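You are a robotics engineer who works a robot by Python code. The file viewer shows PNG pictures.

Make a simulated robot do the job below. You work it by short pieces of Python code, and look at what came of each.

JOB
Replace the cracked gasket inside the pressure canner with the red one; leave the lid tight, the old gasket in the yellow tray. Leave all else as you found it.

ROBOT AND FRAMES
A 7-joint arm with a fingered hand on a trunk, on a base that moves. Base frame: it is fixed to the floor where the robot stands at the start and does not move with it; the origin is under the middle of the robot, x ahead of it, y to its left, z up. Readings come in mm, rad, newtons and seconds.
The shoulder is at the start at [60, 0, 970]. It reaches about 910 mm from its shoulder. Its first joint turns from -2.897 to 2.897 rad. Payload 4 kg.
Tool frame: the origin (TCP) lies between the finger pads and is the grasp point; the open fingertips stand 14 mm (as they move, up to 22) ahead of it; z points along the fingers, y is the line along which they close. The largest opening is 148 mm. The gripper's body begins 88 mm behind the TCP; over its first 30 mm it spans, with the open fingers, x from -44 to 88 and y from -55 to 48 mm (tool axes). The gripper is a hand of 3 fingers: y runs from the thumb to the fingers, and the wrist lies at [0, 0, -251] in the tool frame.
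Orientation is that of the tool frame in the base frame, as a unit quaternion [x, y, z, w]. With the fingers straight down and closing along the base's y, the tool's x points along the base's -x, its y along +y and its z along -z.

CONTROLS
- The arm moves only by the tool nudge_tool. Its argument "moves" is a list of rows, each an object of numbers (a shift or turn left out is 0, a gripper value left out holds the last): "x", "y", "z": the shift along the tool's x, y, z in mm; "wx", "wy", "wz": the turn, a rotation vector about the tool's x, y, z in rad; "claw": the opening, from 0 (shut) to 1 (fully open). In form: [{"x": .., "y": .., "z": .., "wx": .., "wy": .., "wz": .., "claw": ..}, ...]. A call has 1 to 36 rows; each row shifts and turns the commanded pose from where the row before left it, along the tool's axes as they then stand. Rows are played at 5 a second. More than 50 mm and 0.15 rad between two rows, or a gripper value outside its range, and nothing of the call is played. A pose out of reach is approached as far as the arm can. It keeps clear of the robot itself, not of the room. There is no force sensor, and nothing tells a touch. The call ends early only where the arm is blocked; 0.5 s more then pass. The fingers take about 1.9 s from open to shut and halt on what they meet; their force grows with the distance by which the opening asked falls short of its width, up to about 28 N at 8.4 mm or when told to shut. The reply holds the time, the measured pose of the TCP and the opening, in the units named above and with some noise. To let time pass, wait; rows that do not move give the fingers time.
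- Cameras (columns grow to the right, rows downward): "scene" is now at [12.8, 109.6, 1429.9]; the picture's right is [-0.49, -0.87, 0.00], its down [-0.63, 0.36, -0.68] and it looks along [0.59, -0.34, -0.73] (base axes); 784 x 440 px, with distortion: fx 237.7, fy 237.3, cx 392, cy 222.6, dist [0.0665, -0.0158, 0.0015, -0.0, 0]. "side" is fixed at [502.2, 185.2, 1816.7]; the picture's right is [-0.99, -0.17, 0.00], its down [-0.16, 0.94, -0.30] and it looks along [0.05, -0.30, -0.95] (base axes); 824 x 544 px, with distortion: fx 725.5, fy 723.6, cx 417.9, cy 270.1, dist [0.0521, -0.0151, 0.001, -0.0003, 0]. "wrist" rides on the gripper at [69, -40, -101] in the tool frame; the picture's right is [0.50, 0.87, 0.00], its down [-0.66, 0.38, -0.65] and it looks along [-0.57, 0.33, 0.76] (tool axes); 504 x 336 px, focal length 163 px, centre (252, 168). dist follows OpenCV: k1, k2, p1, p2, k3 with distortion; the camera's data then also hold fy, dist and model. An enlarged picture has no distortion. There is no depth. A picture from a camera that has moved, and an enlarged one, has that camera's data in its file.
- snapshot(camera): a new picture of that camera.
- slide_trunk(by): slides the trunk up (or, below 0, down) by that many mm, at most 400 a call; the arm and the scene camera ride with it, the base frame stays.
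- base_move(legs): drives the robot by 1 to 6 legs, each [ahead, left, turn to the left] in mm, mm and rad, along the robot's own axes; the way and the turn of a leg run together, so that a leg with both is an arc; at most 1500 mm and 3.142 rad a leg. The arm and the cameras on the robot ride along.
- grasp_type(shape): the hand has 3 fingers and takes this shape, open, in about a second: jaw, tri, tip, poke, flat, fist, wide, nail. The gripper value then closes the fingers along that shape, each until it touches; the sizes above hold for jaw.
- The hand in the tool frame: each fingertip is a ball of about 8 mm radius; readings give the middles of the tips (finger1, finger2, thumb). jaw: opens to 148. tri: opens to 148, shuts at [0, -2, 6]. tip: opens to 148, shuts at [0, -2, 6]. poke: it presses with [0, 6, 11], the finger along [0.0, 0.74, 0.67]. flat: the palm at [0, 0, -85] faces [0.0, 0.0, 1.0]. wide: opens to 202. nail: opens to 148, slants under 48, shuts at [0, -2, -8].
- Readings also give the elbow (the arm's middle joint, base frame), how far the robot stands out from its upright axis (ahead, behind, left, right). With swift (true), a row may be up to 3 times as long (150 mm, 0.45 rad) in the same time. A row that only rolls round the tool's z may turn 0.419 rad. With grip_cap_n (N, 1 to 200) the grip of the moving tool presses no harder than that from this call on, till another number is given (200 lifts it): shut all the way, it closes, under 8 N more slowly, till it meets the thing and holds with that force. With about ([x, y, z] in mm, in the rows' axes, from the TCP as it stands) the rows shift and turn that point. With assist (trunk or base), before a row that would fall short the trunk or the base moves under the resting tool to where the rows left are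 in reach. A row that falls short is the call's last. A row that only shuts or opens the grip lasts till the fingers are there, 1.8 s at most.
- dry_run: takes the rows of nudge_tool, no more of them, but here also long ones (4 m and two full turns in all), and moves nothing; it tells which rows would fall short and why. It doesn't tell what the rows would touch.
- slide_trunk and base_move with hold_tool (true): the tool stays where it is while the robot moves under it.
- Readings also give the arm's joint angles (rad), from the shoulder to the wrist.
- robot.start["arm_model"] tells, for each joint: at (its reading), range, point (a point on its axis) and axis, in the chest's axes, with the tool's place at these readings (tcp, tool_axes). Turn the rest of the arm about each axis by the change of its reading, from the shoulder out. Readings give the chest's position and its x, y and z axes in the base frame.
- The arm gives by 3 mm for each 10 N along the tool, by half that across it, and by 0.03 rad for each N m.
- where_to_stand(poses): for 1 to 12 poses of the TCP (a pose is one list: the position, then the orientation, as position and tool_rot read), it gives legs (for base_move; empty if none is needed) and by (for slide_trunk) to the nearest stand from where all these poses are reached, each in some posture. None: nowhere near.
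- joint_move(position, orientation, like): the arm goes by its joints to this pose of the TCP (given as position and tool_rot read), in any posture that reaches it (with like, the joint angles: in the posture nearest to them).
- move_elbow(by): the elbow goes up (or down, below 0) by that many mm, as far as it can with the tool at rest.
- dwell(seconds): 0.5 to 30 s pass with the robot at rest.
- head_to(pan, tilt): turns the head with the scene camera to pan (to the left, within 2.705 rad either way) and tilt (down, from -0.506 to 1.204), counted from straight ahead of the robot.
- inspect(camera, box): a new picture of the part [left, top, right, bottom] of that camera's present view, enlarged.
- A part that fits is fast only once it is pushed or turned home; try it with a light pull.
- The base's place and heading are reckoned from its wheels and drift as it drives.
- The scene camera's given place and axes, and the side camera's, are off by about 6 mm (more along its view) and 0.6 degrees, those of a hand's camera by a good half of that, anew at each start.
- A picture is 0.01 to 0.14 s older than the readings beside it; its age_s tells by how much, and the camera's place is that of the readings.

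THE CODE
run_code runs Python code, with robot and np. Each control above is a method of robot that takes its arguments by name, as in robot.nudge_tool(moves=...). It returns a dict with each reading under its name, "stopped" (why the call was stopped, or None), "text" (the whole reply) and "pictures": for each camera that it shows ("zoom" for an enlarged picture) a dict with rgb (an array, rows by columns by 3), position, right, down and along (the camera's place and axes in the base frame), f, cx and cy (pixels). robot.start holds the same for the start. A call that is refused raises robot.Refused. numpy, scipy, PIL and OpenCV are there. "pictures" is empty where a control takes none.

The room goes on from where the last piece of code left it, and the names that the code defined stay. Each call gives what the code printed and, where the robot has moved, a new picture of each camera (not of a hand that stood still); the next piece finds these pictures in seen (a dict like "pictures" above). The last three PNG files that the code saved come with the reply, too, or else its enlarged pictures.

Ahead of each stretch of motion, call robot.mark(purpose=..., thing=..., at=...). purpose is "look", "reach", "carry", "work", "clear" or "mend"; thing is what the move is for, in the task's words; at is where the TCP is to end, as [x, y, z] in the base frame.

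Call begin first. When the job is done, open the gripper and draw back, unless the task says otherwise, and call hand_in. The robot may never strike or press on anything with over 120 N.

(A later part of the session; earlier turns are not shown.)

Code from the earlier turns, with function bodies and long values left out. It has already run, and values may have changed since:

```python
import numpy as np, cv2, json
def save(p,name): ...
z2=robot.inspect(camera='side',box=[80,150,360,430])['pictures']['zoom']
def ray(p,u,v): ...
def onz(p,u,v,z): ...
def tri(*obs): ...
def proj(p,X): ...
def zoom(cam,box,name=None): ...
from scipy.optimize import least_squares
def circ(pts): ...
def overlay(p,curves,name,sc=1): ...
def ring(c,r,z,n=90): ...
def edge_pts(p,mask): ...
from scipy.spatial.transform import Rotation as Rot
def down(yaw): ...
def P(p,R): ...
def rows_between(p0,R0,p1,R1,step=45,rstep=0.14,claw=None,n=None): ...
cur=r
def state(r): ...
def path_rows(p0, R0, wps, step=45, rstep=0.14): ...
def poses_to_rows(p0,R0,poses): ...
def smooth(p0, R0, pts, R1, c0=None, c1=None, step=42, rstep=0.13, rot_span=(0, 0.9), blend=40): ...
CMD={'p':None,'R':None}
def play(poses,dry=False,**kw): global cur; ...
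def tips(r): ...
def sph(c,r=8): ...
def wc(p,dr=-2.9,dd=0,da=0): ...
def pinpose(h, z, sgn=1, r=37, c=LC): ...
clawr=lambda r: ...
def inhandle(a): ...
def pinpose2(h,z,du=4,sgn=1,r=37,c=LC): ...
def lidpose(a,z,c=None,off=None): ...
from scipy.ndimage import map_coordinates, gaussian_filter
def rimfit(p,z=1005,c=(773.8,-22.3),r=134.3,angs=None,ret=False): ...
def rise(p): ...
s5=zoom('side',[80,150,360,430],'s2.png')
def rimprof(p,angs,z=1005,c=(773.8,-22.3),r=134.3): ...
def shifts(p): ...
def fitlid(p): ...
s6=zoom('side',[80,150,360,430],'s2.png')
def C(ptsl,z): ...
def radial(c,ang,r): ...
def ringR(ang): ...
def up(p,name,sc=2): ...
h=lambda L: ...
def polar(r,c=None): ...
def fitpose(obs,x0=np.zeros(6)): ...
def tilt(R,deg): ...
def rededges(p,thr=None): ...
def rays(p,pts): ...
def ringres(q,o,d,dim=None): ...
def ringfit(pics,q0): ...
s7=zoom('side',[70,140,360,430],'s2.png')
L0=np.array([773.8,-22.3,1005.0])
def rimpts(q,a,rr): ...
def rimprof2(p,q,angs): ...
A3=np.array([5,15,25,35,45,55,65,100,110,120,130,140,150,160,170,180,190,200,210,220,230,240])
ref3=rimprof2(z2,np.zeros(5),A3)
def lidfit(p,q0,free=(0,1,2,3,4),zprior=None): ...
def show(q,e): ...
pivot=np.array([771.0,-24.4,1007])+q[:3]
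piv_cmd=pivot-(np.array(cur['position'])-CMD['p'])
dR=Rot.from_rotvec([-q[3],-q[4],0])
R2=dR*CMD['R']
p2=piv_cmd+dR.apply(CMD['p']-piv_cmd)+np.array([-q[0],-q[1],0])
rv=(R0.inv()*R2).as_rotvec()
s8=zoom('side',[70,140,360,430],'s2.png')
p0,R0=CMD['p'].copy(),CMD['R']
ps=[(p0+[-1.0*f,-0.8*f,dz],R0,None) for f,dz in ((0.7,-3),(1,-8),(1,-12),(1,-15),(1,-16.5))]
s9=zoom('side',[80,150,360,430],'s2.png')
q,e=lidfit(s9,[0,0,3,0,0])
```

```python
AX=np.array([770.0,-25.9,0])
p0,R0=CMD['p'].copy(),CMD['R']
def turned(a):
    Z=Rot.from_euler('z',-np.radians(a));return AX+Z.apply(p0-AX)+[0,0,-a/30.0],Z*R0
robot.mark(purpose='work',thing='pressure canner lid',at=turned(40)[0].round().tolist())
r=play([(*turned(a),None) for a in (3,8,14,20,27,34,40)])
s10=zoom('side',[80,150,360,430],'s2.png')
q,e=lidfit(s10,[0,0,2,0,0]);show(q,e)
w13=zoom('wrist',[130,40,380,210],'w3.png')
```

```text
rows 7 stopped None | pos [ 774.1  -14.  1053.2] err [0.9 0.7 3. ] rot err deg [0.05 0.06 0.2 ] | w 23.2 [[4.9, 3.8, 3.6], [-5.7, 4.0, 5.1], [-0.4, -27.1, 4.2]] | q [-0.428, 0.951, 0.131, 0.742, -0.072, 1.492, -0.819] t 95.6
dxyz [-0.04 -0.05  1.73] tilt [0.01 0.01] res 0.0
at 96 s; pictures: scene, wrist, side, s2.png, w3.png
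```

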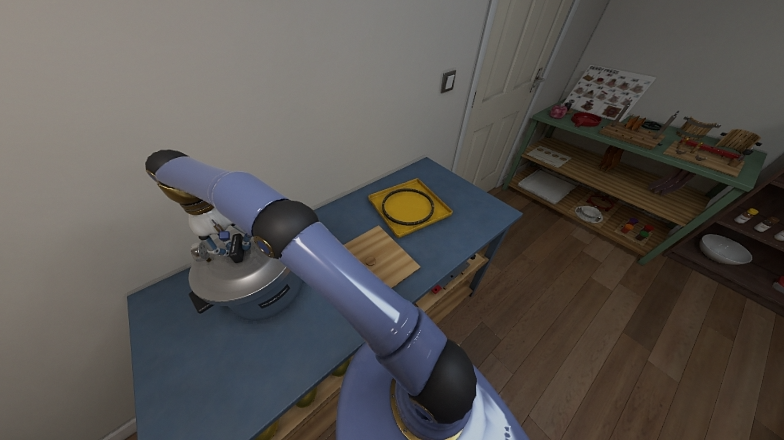

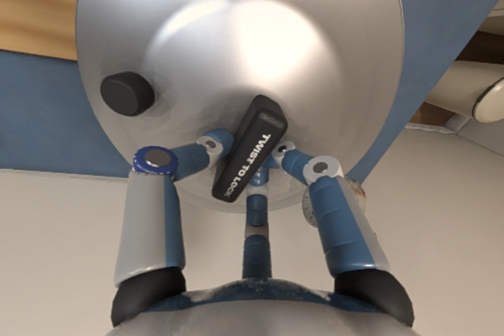

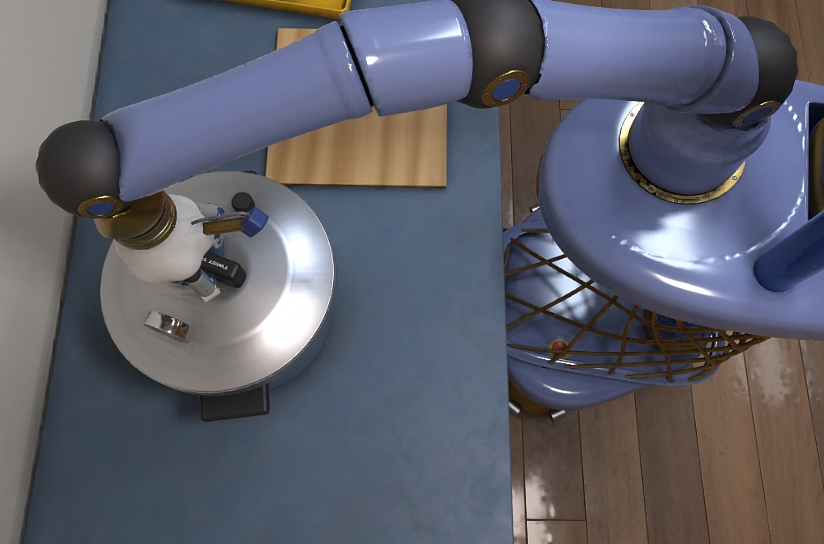

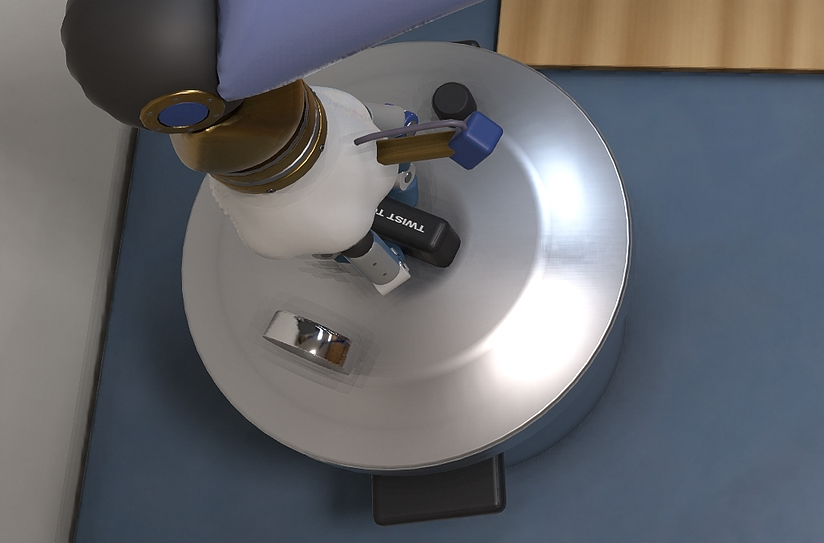

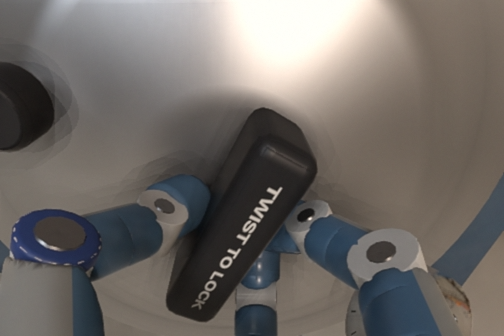

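```python
LC=np.array([770.2,-25.2])
def cw(h,z=1053.5): return pinpose2(np.radians(h),z,-4.5,sgn=-1,r=37,c=LC)
pA,RA=cw(37)
robot.mark(purpose='work',thing='pressure canner lid',at=cw(-24)[0].round().tolist())
p0,R0=CMD['p'].copy(),CMD['R'];rv=(R0.inv()*RA).as_rotvec()
ps=[(p0+(pA-p0)*f,R0*Rot.from_rotvec(rv*g),clawr(37)) for f,g in ((0.0,0.0),(0.15,0.2),(0.45,0.48),(0.78,0.76),(1,1))]
ps+=[(*cw(a,1053.5-(37-a)/40),None) for a in (31,25,19,13,7,1,-4,-9,-13,-17,-20)]
r=play(ps)
s11=zoom('side',[80,150,360,430],'s2.png')
q,e=lidfit(s11,[0,0,0.3,0,0]);show(q,e)
w14=zoom('wrist',[130,40,380,210],'w3.png')
```

```text
rows 16 stopped None | pos [ 782.   -13.4 1052.6] err [-0.5  0.5  0.5] rot err deg [-0.08  0.08  0.92] | w 59.2 [[32.0, 18.1, 5.9], [-30.7, 20.5, 5.9], [0.2, -38.9, 6.3]] | q [-0.527, 0.941, -0.113, 0.759, 0.093, 1.449, 0.501] t 100.7
dxyz [-0.03 -0.01  0.1 ] tilt [0.01 0.02] res 0.0
at 101 s; pictures: scene, wrist, side, s2.png, w3.png
```

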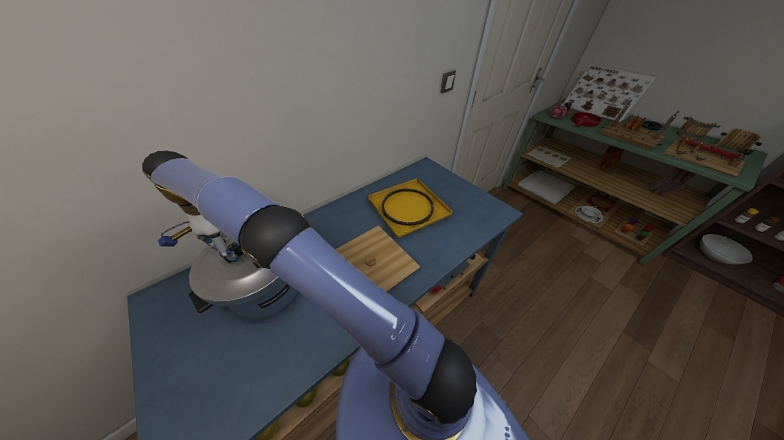

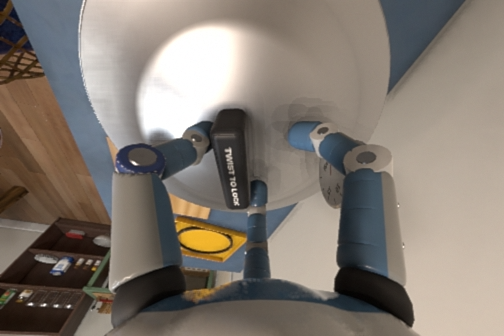

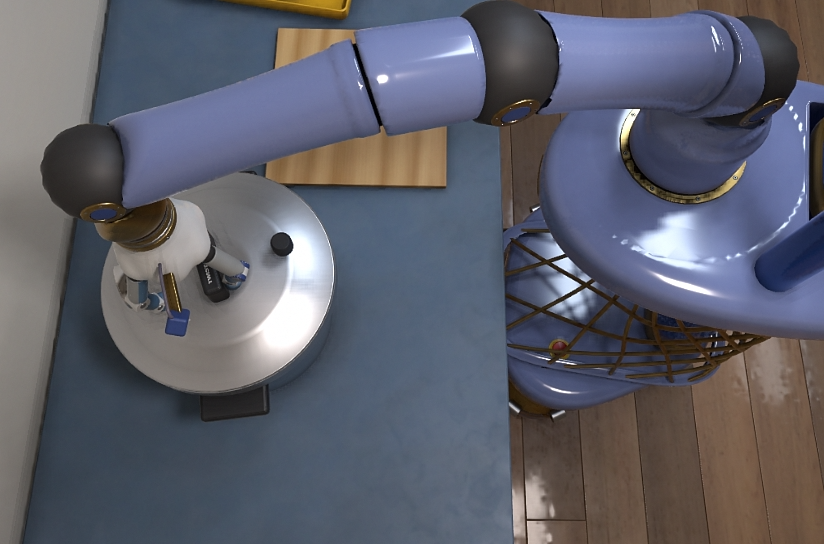

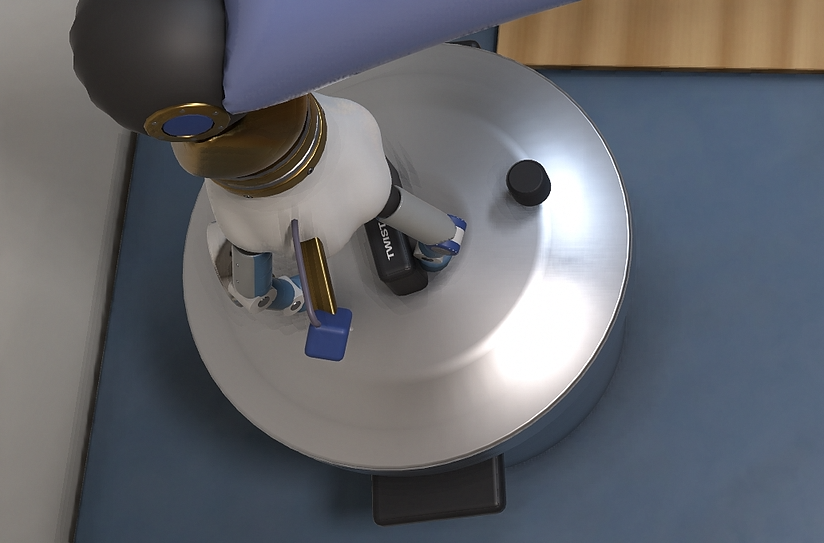

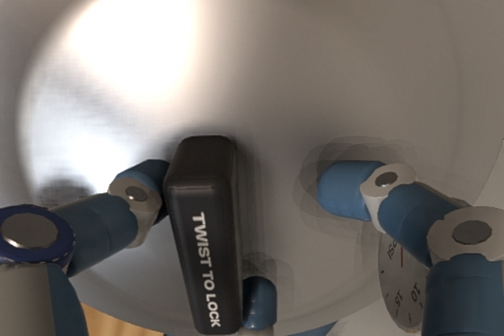

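```python
def weight_angle(p):
    im=np.asarray(p['rgb']).astype(float).mean(2);m=(im<70).astype(np.uint8);m[:120]=0;m[260:]=0;m[:,:490]=0;m[:,580:]=0
    vs,us=np.nonzero(m);X=onz(p,us.mean(),vs.mean(),1040);c=np.array([772.5,-22.5])
    return round(float(np.degrees(np.arctan2(*(X[:2]-c)[::-1]))%360),2)
def potshift(p):
    a=np.asarray(z2['rgb']).astype(np.float32).mean(2)[480:535,360:520];b=np.asarray(p['rgb']).astype(np.float32).mean(2)[480:535,360:520]
    return np.round(cv2.phaseCorrelate(a,b)[0],2)
a00=weight_angle(z2);print('before',weight_angle(s11)-a00,potshift(s11))
robot.mark(purpose='work',thing='pressure canner lid',at=cw(-27)[0].round().tolist())
r=play([(*cw(a,1052),None) for a in (-22.5,-25,-27)])
s12=zoom('side',[80,150,360,430],'s2.png')
q,e=lidfit(s12,[0,0,0,0,0]);show(q,e);print('after',weight_angle(s12)-a00,potshift(s12))
w15=zoom('wrist',[130,40,380,230],'w3.png')
```

```text
before 13.080000000000013 [ 0.07 -0.12]
rows 3 stopped None | pos [ 783.4  -14.3 1052.4] err [-0.4  1.2  0.4] rot err deg [-0.06  0.25  1.76] | w 58.3 [[32.0, 18.1, 5.9], [-29.8, 22.0, 6.7], [0.2, -38.9, 6.3]] | q [-0.532, 0.942, -0.131, 0.757, 0.106, 1.45, 0.602] t 101.9
dxyz [ 0.11  1.18 -0.04] tilt [-0.03  0.  ] res 0.004
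after 8.319999999999993 [-3.75  2.47]
at 102 s; pictures: scene, wrist, side, s2.png, w3.png
```

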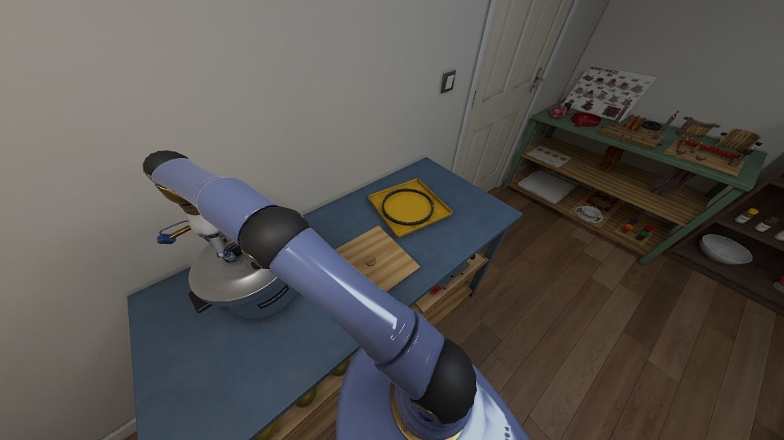

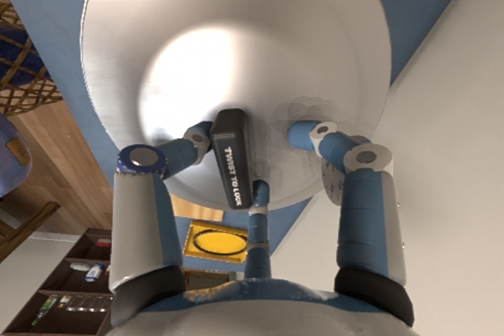

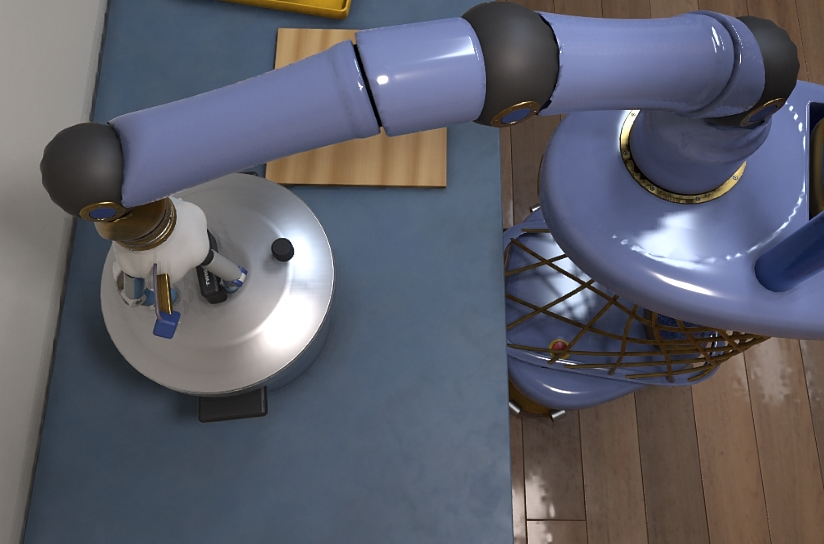

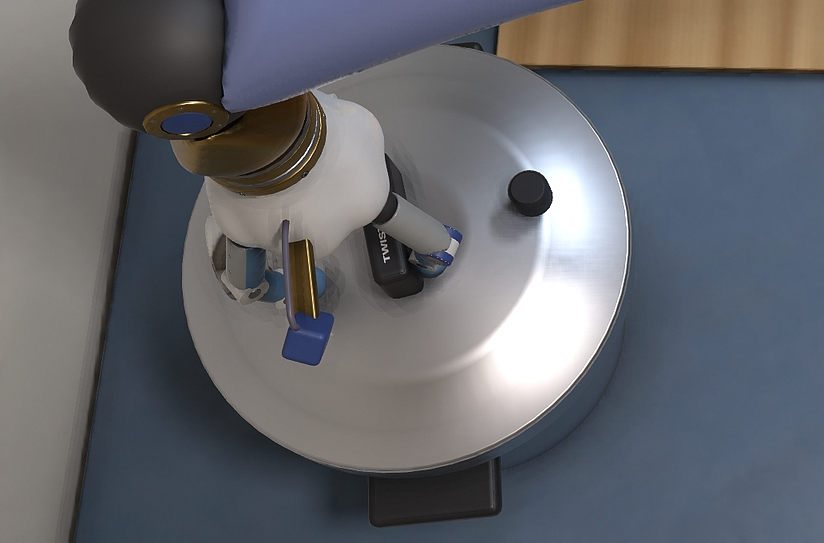

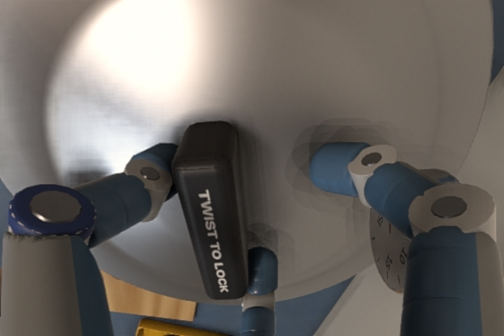

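```python
robot.mark(purpose='clear',thing='pressure canner lid',at=[560,-170,1160])
ps=[(*cw(-22,1052.5),None),(*cw(-17.5,1055),None)]
p1,R1=ps[-1][0],ps[-1][1]
ps2=smooth(p1,R1,[[p1[0]-3,p1[1]-1,1118],[560,-170,1160]],R1,step=36,blend=25)
ps+=[(p,R,None if p[2]<1112 else 1.0) for p,R,c in ps2]
print(play(ps,dry=True))
r=play(ps)
s13=zoom('side',[80,150,360,430],'s2.png')
q,e=lidfit(s13,[0,1,0,0,0]);show(q,e);print(weight_angle(s13)-a00,potshift(s13))
e9=zoom('scene',[355,170,465,245],'e1.png')
e10=zoom('scene',[175,210,315,325],'e2.png')
```

```text
every row is in reach
fingertips at the last pose, as now bent (base frame): [[580.0, -137.0, 1155.0], [583.0, -199.0, 1155.0], [522.0, -167.0, 1155.0]]
rows 13 stopped None | pos [ 560.8 -167.9 1159.5] err [ 0.8  2.1 -0.5] rot err deg [0.   0.   0.04] | w 148.0 [[70.4, 41.7, 5.9], [-70.7, 41.7, 6.0], [-0.1, -82.0, 6.0]] | q [-0.576, -0.012, -0.187, 1.895, -0.002, 1.26, 0.41] t 105.4
dxyz [0.1  1.19 0.04] tilt [-0.06  0.  ] res 0.005
8.319999999999993 [-3.8   2.47]
at 105 s; pictures: scene, wrist, side, s2.png, e1.png, e2.png
```

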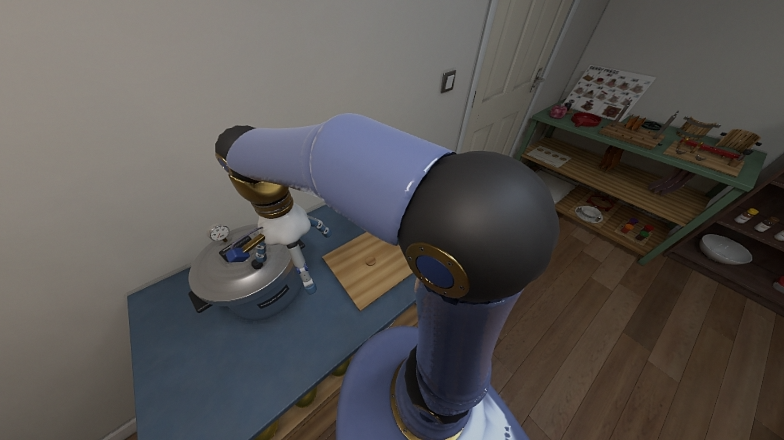

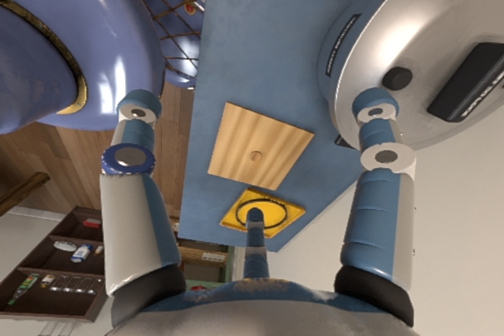

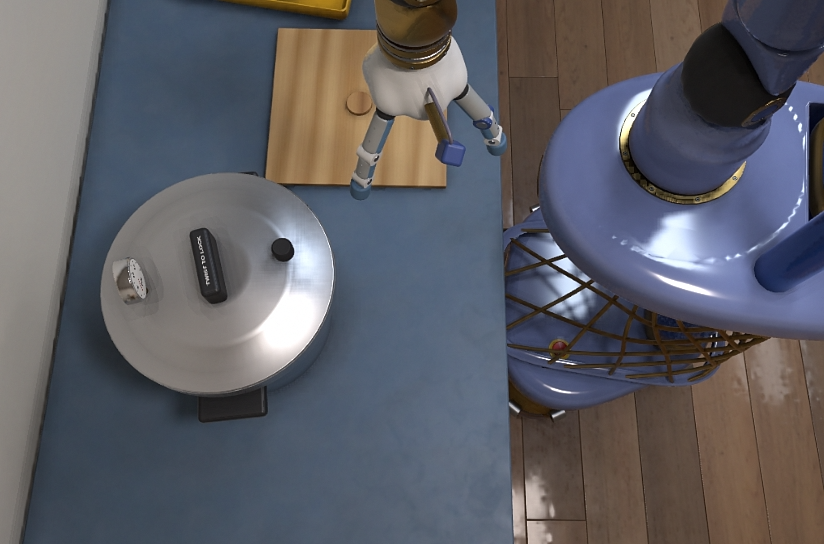

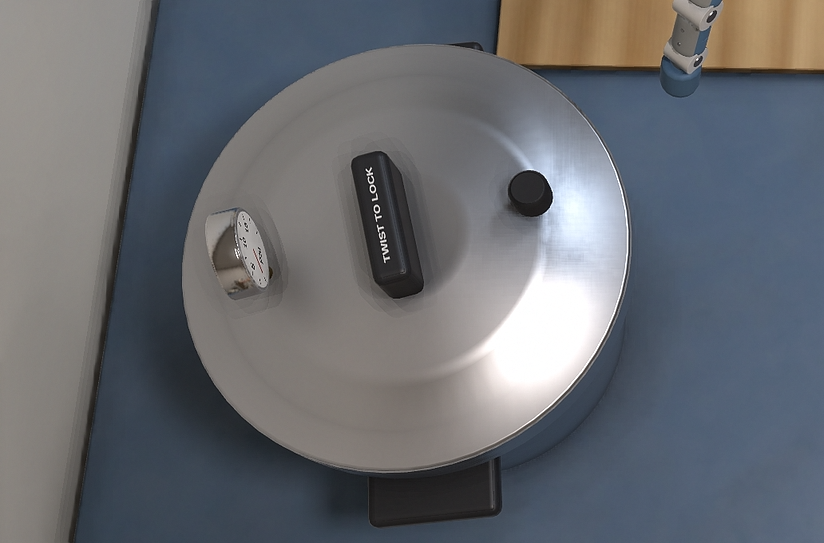

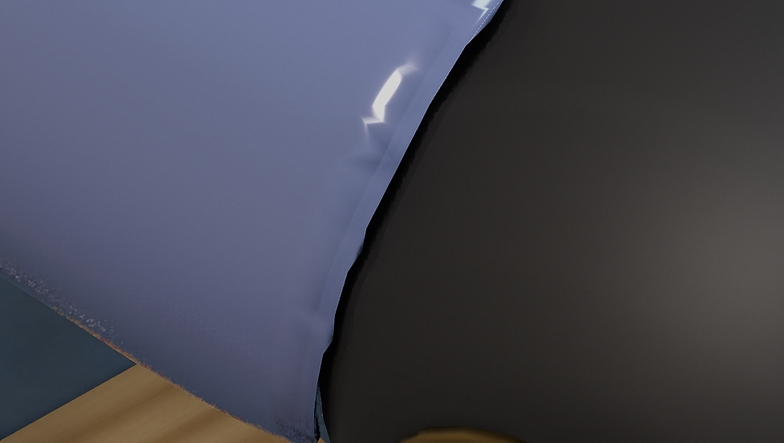

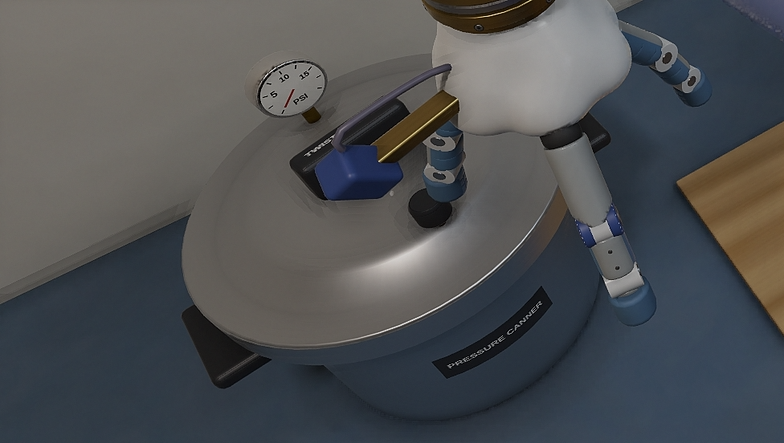

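Request:
hand_in()

```text
Handed in.
```

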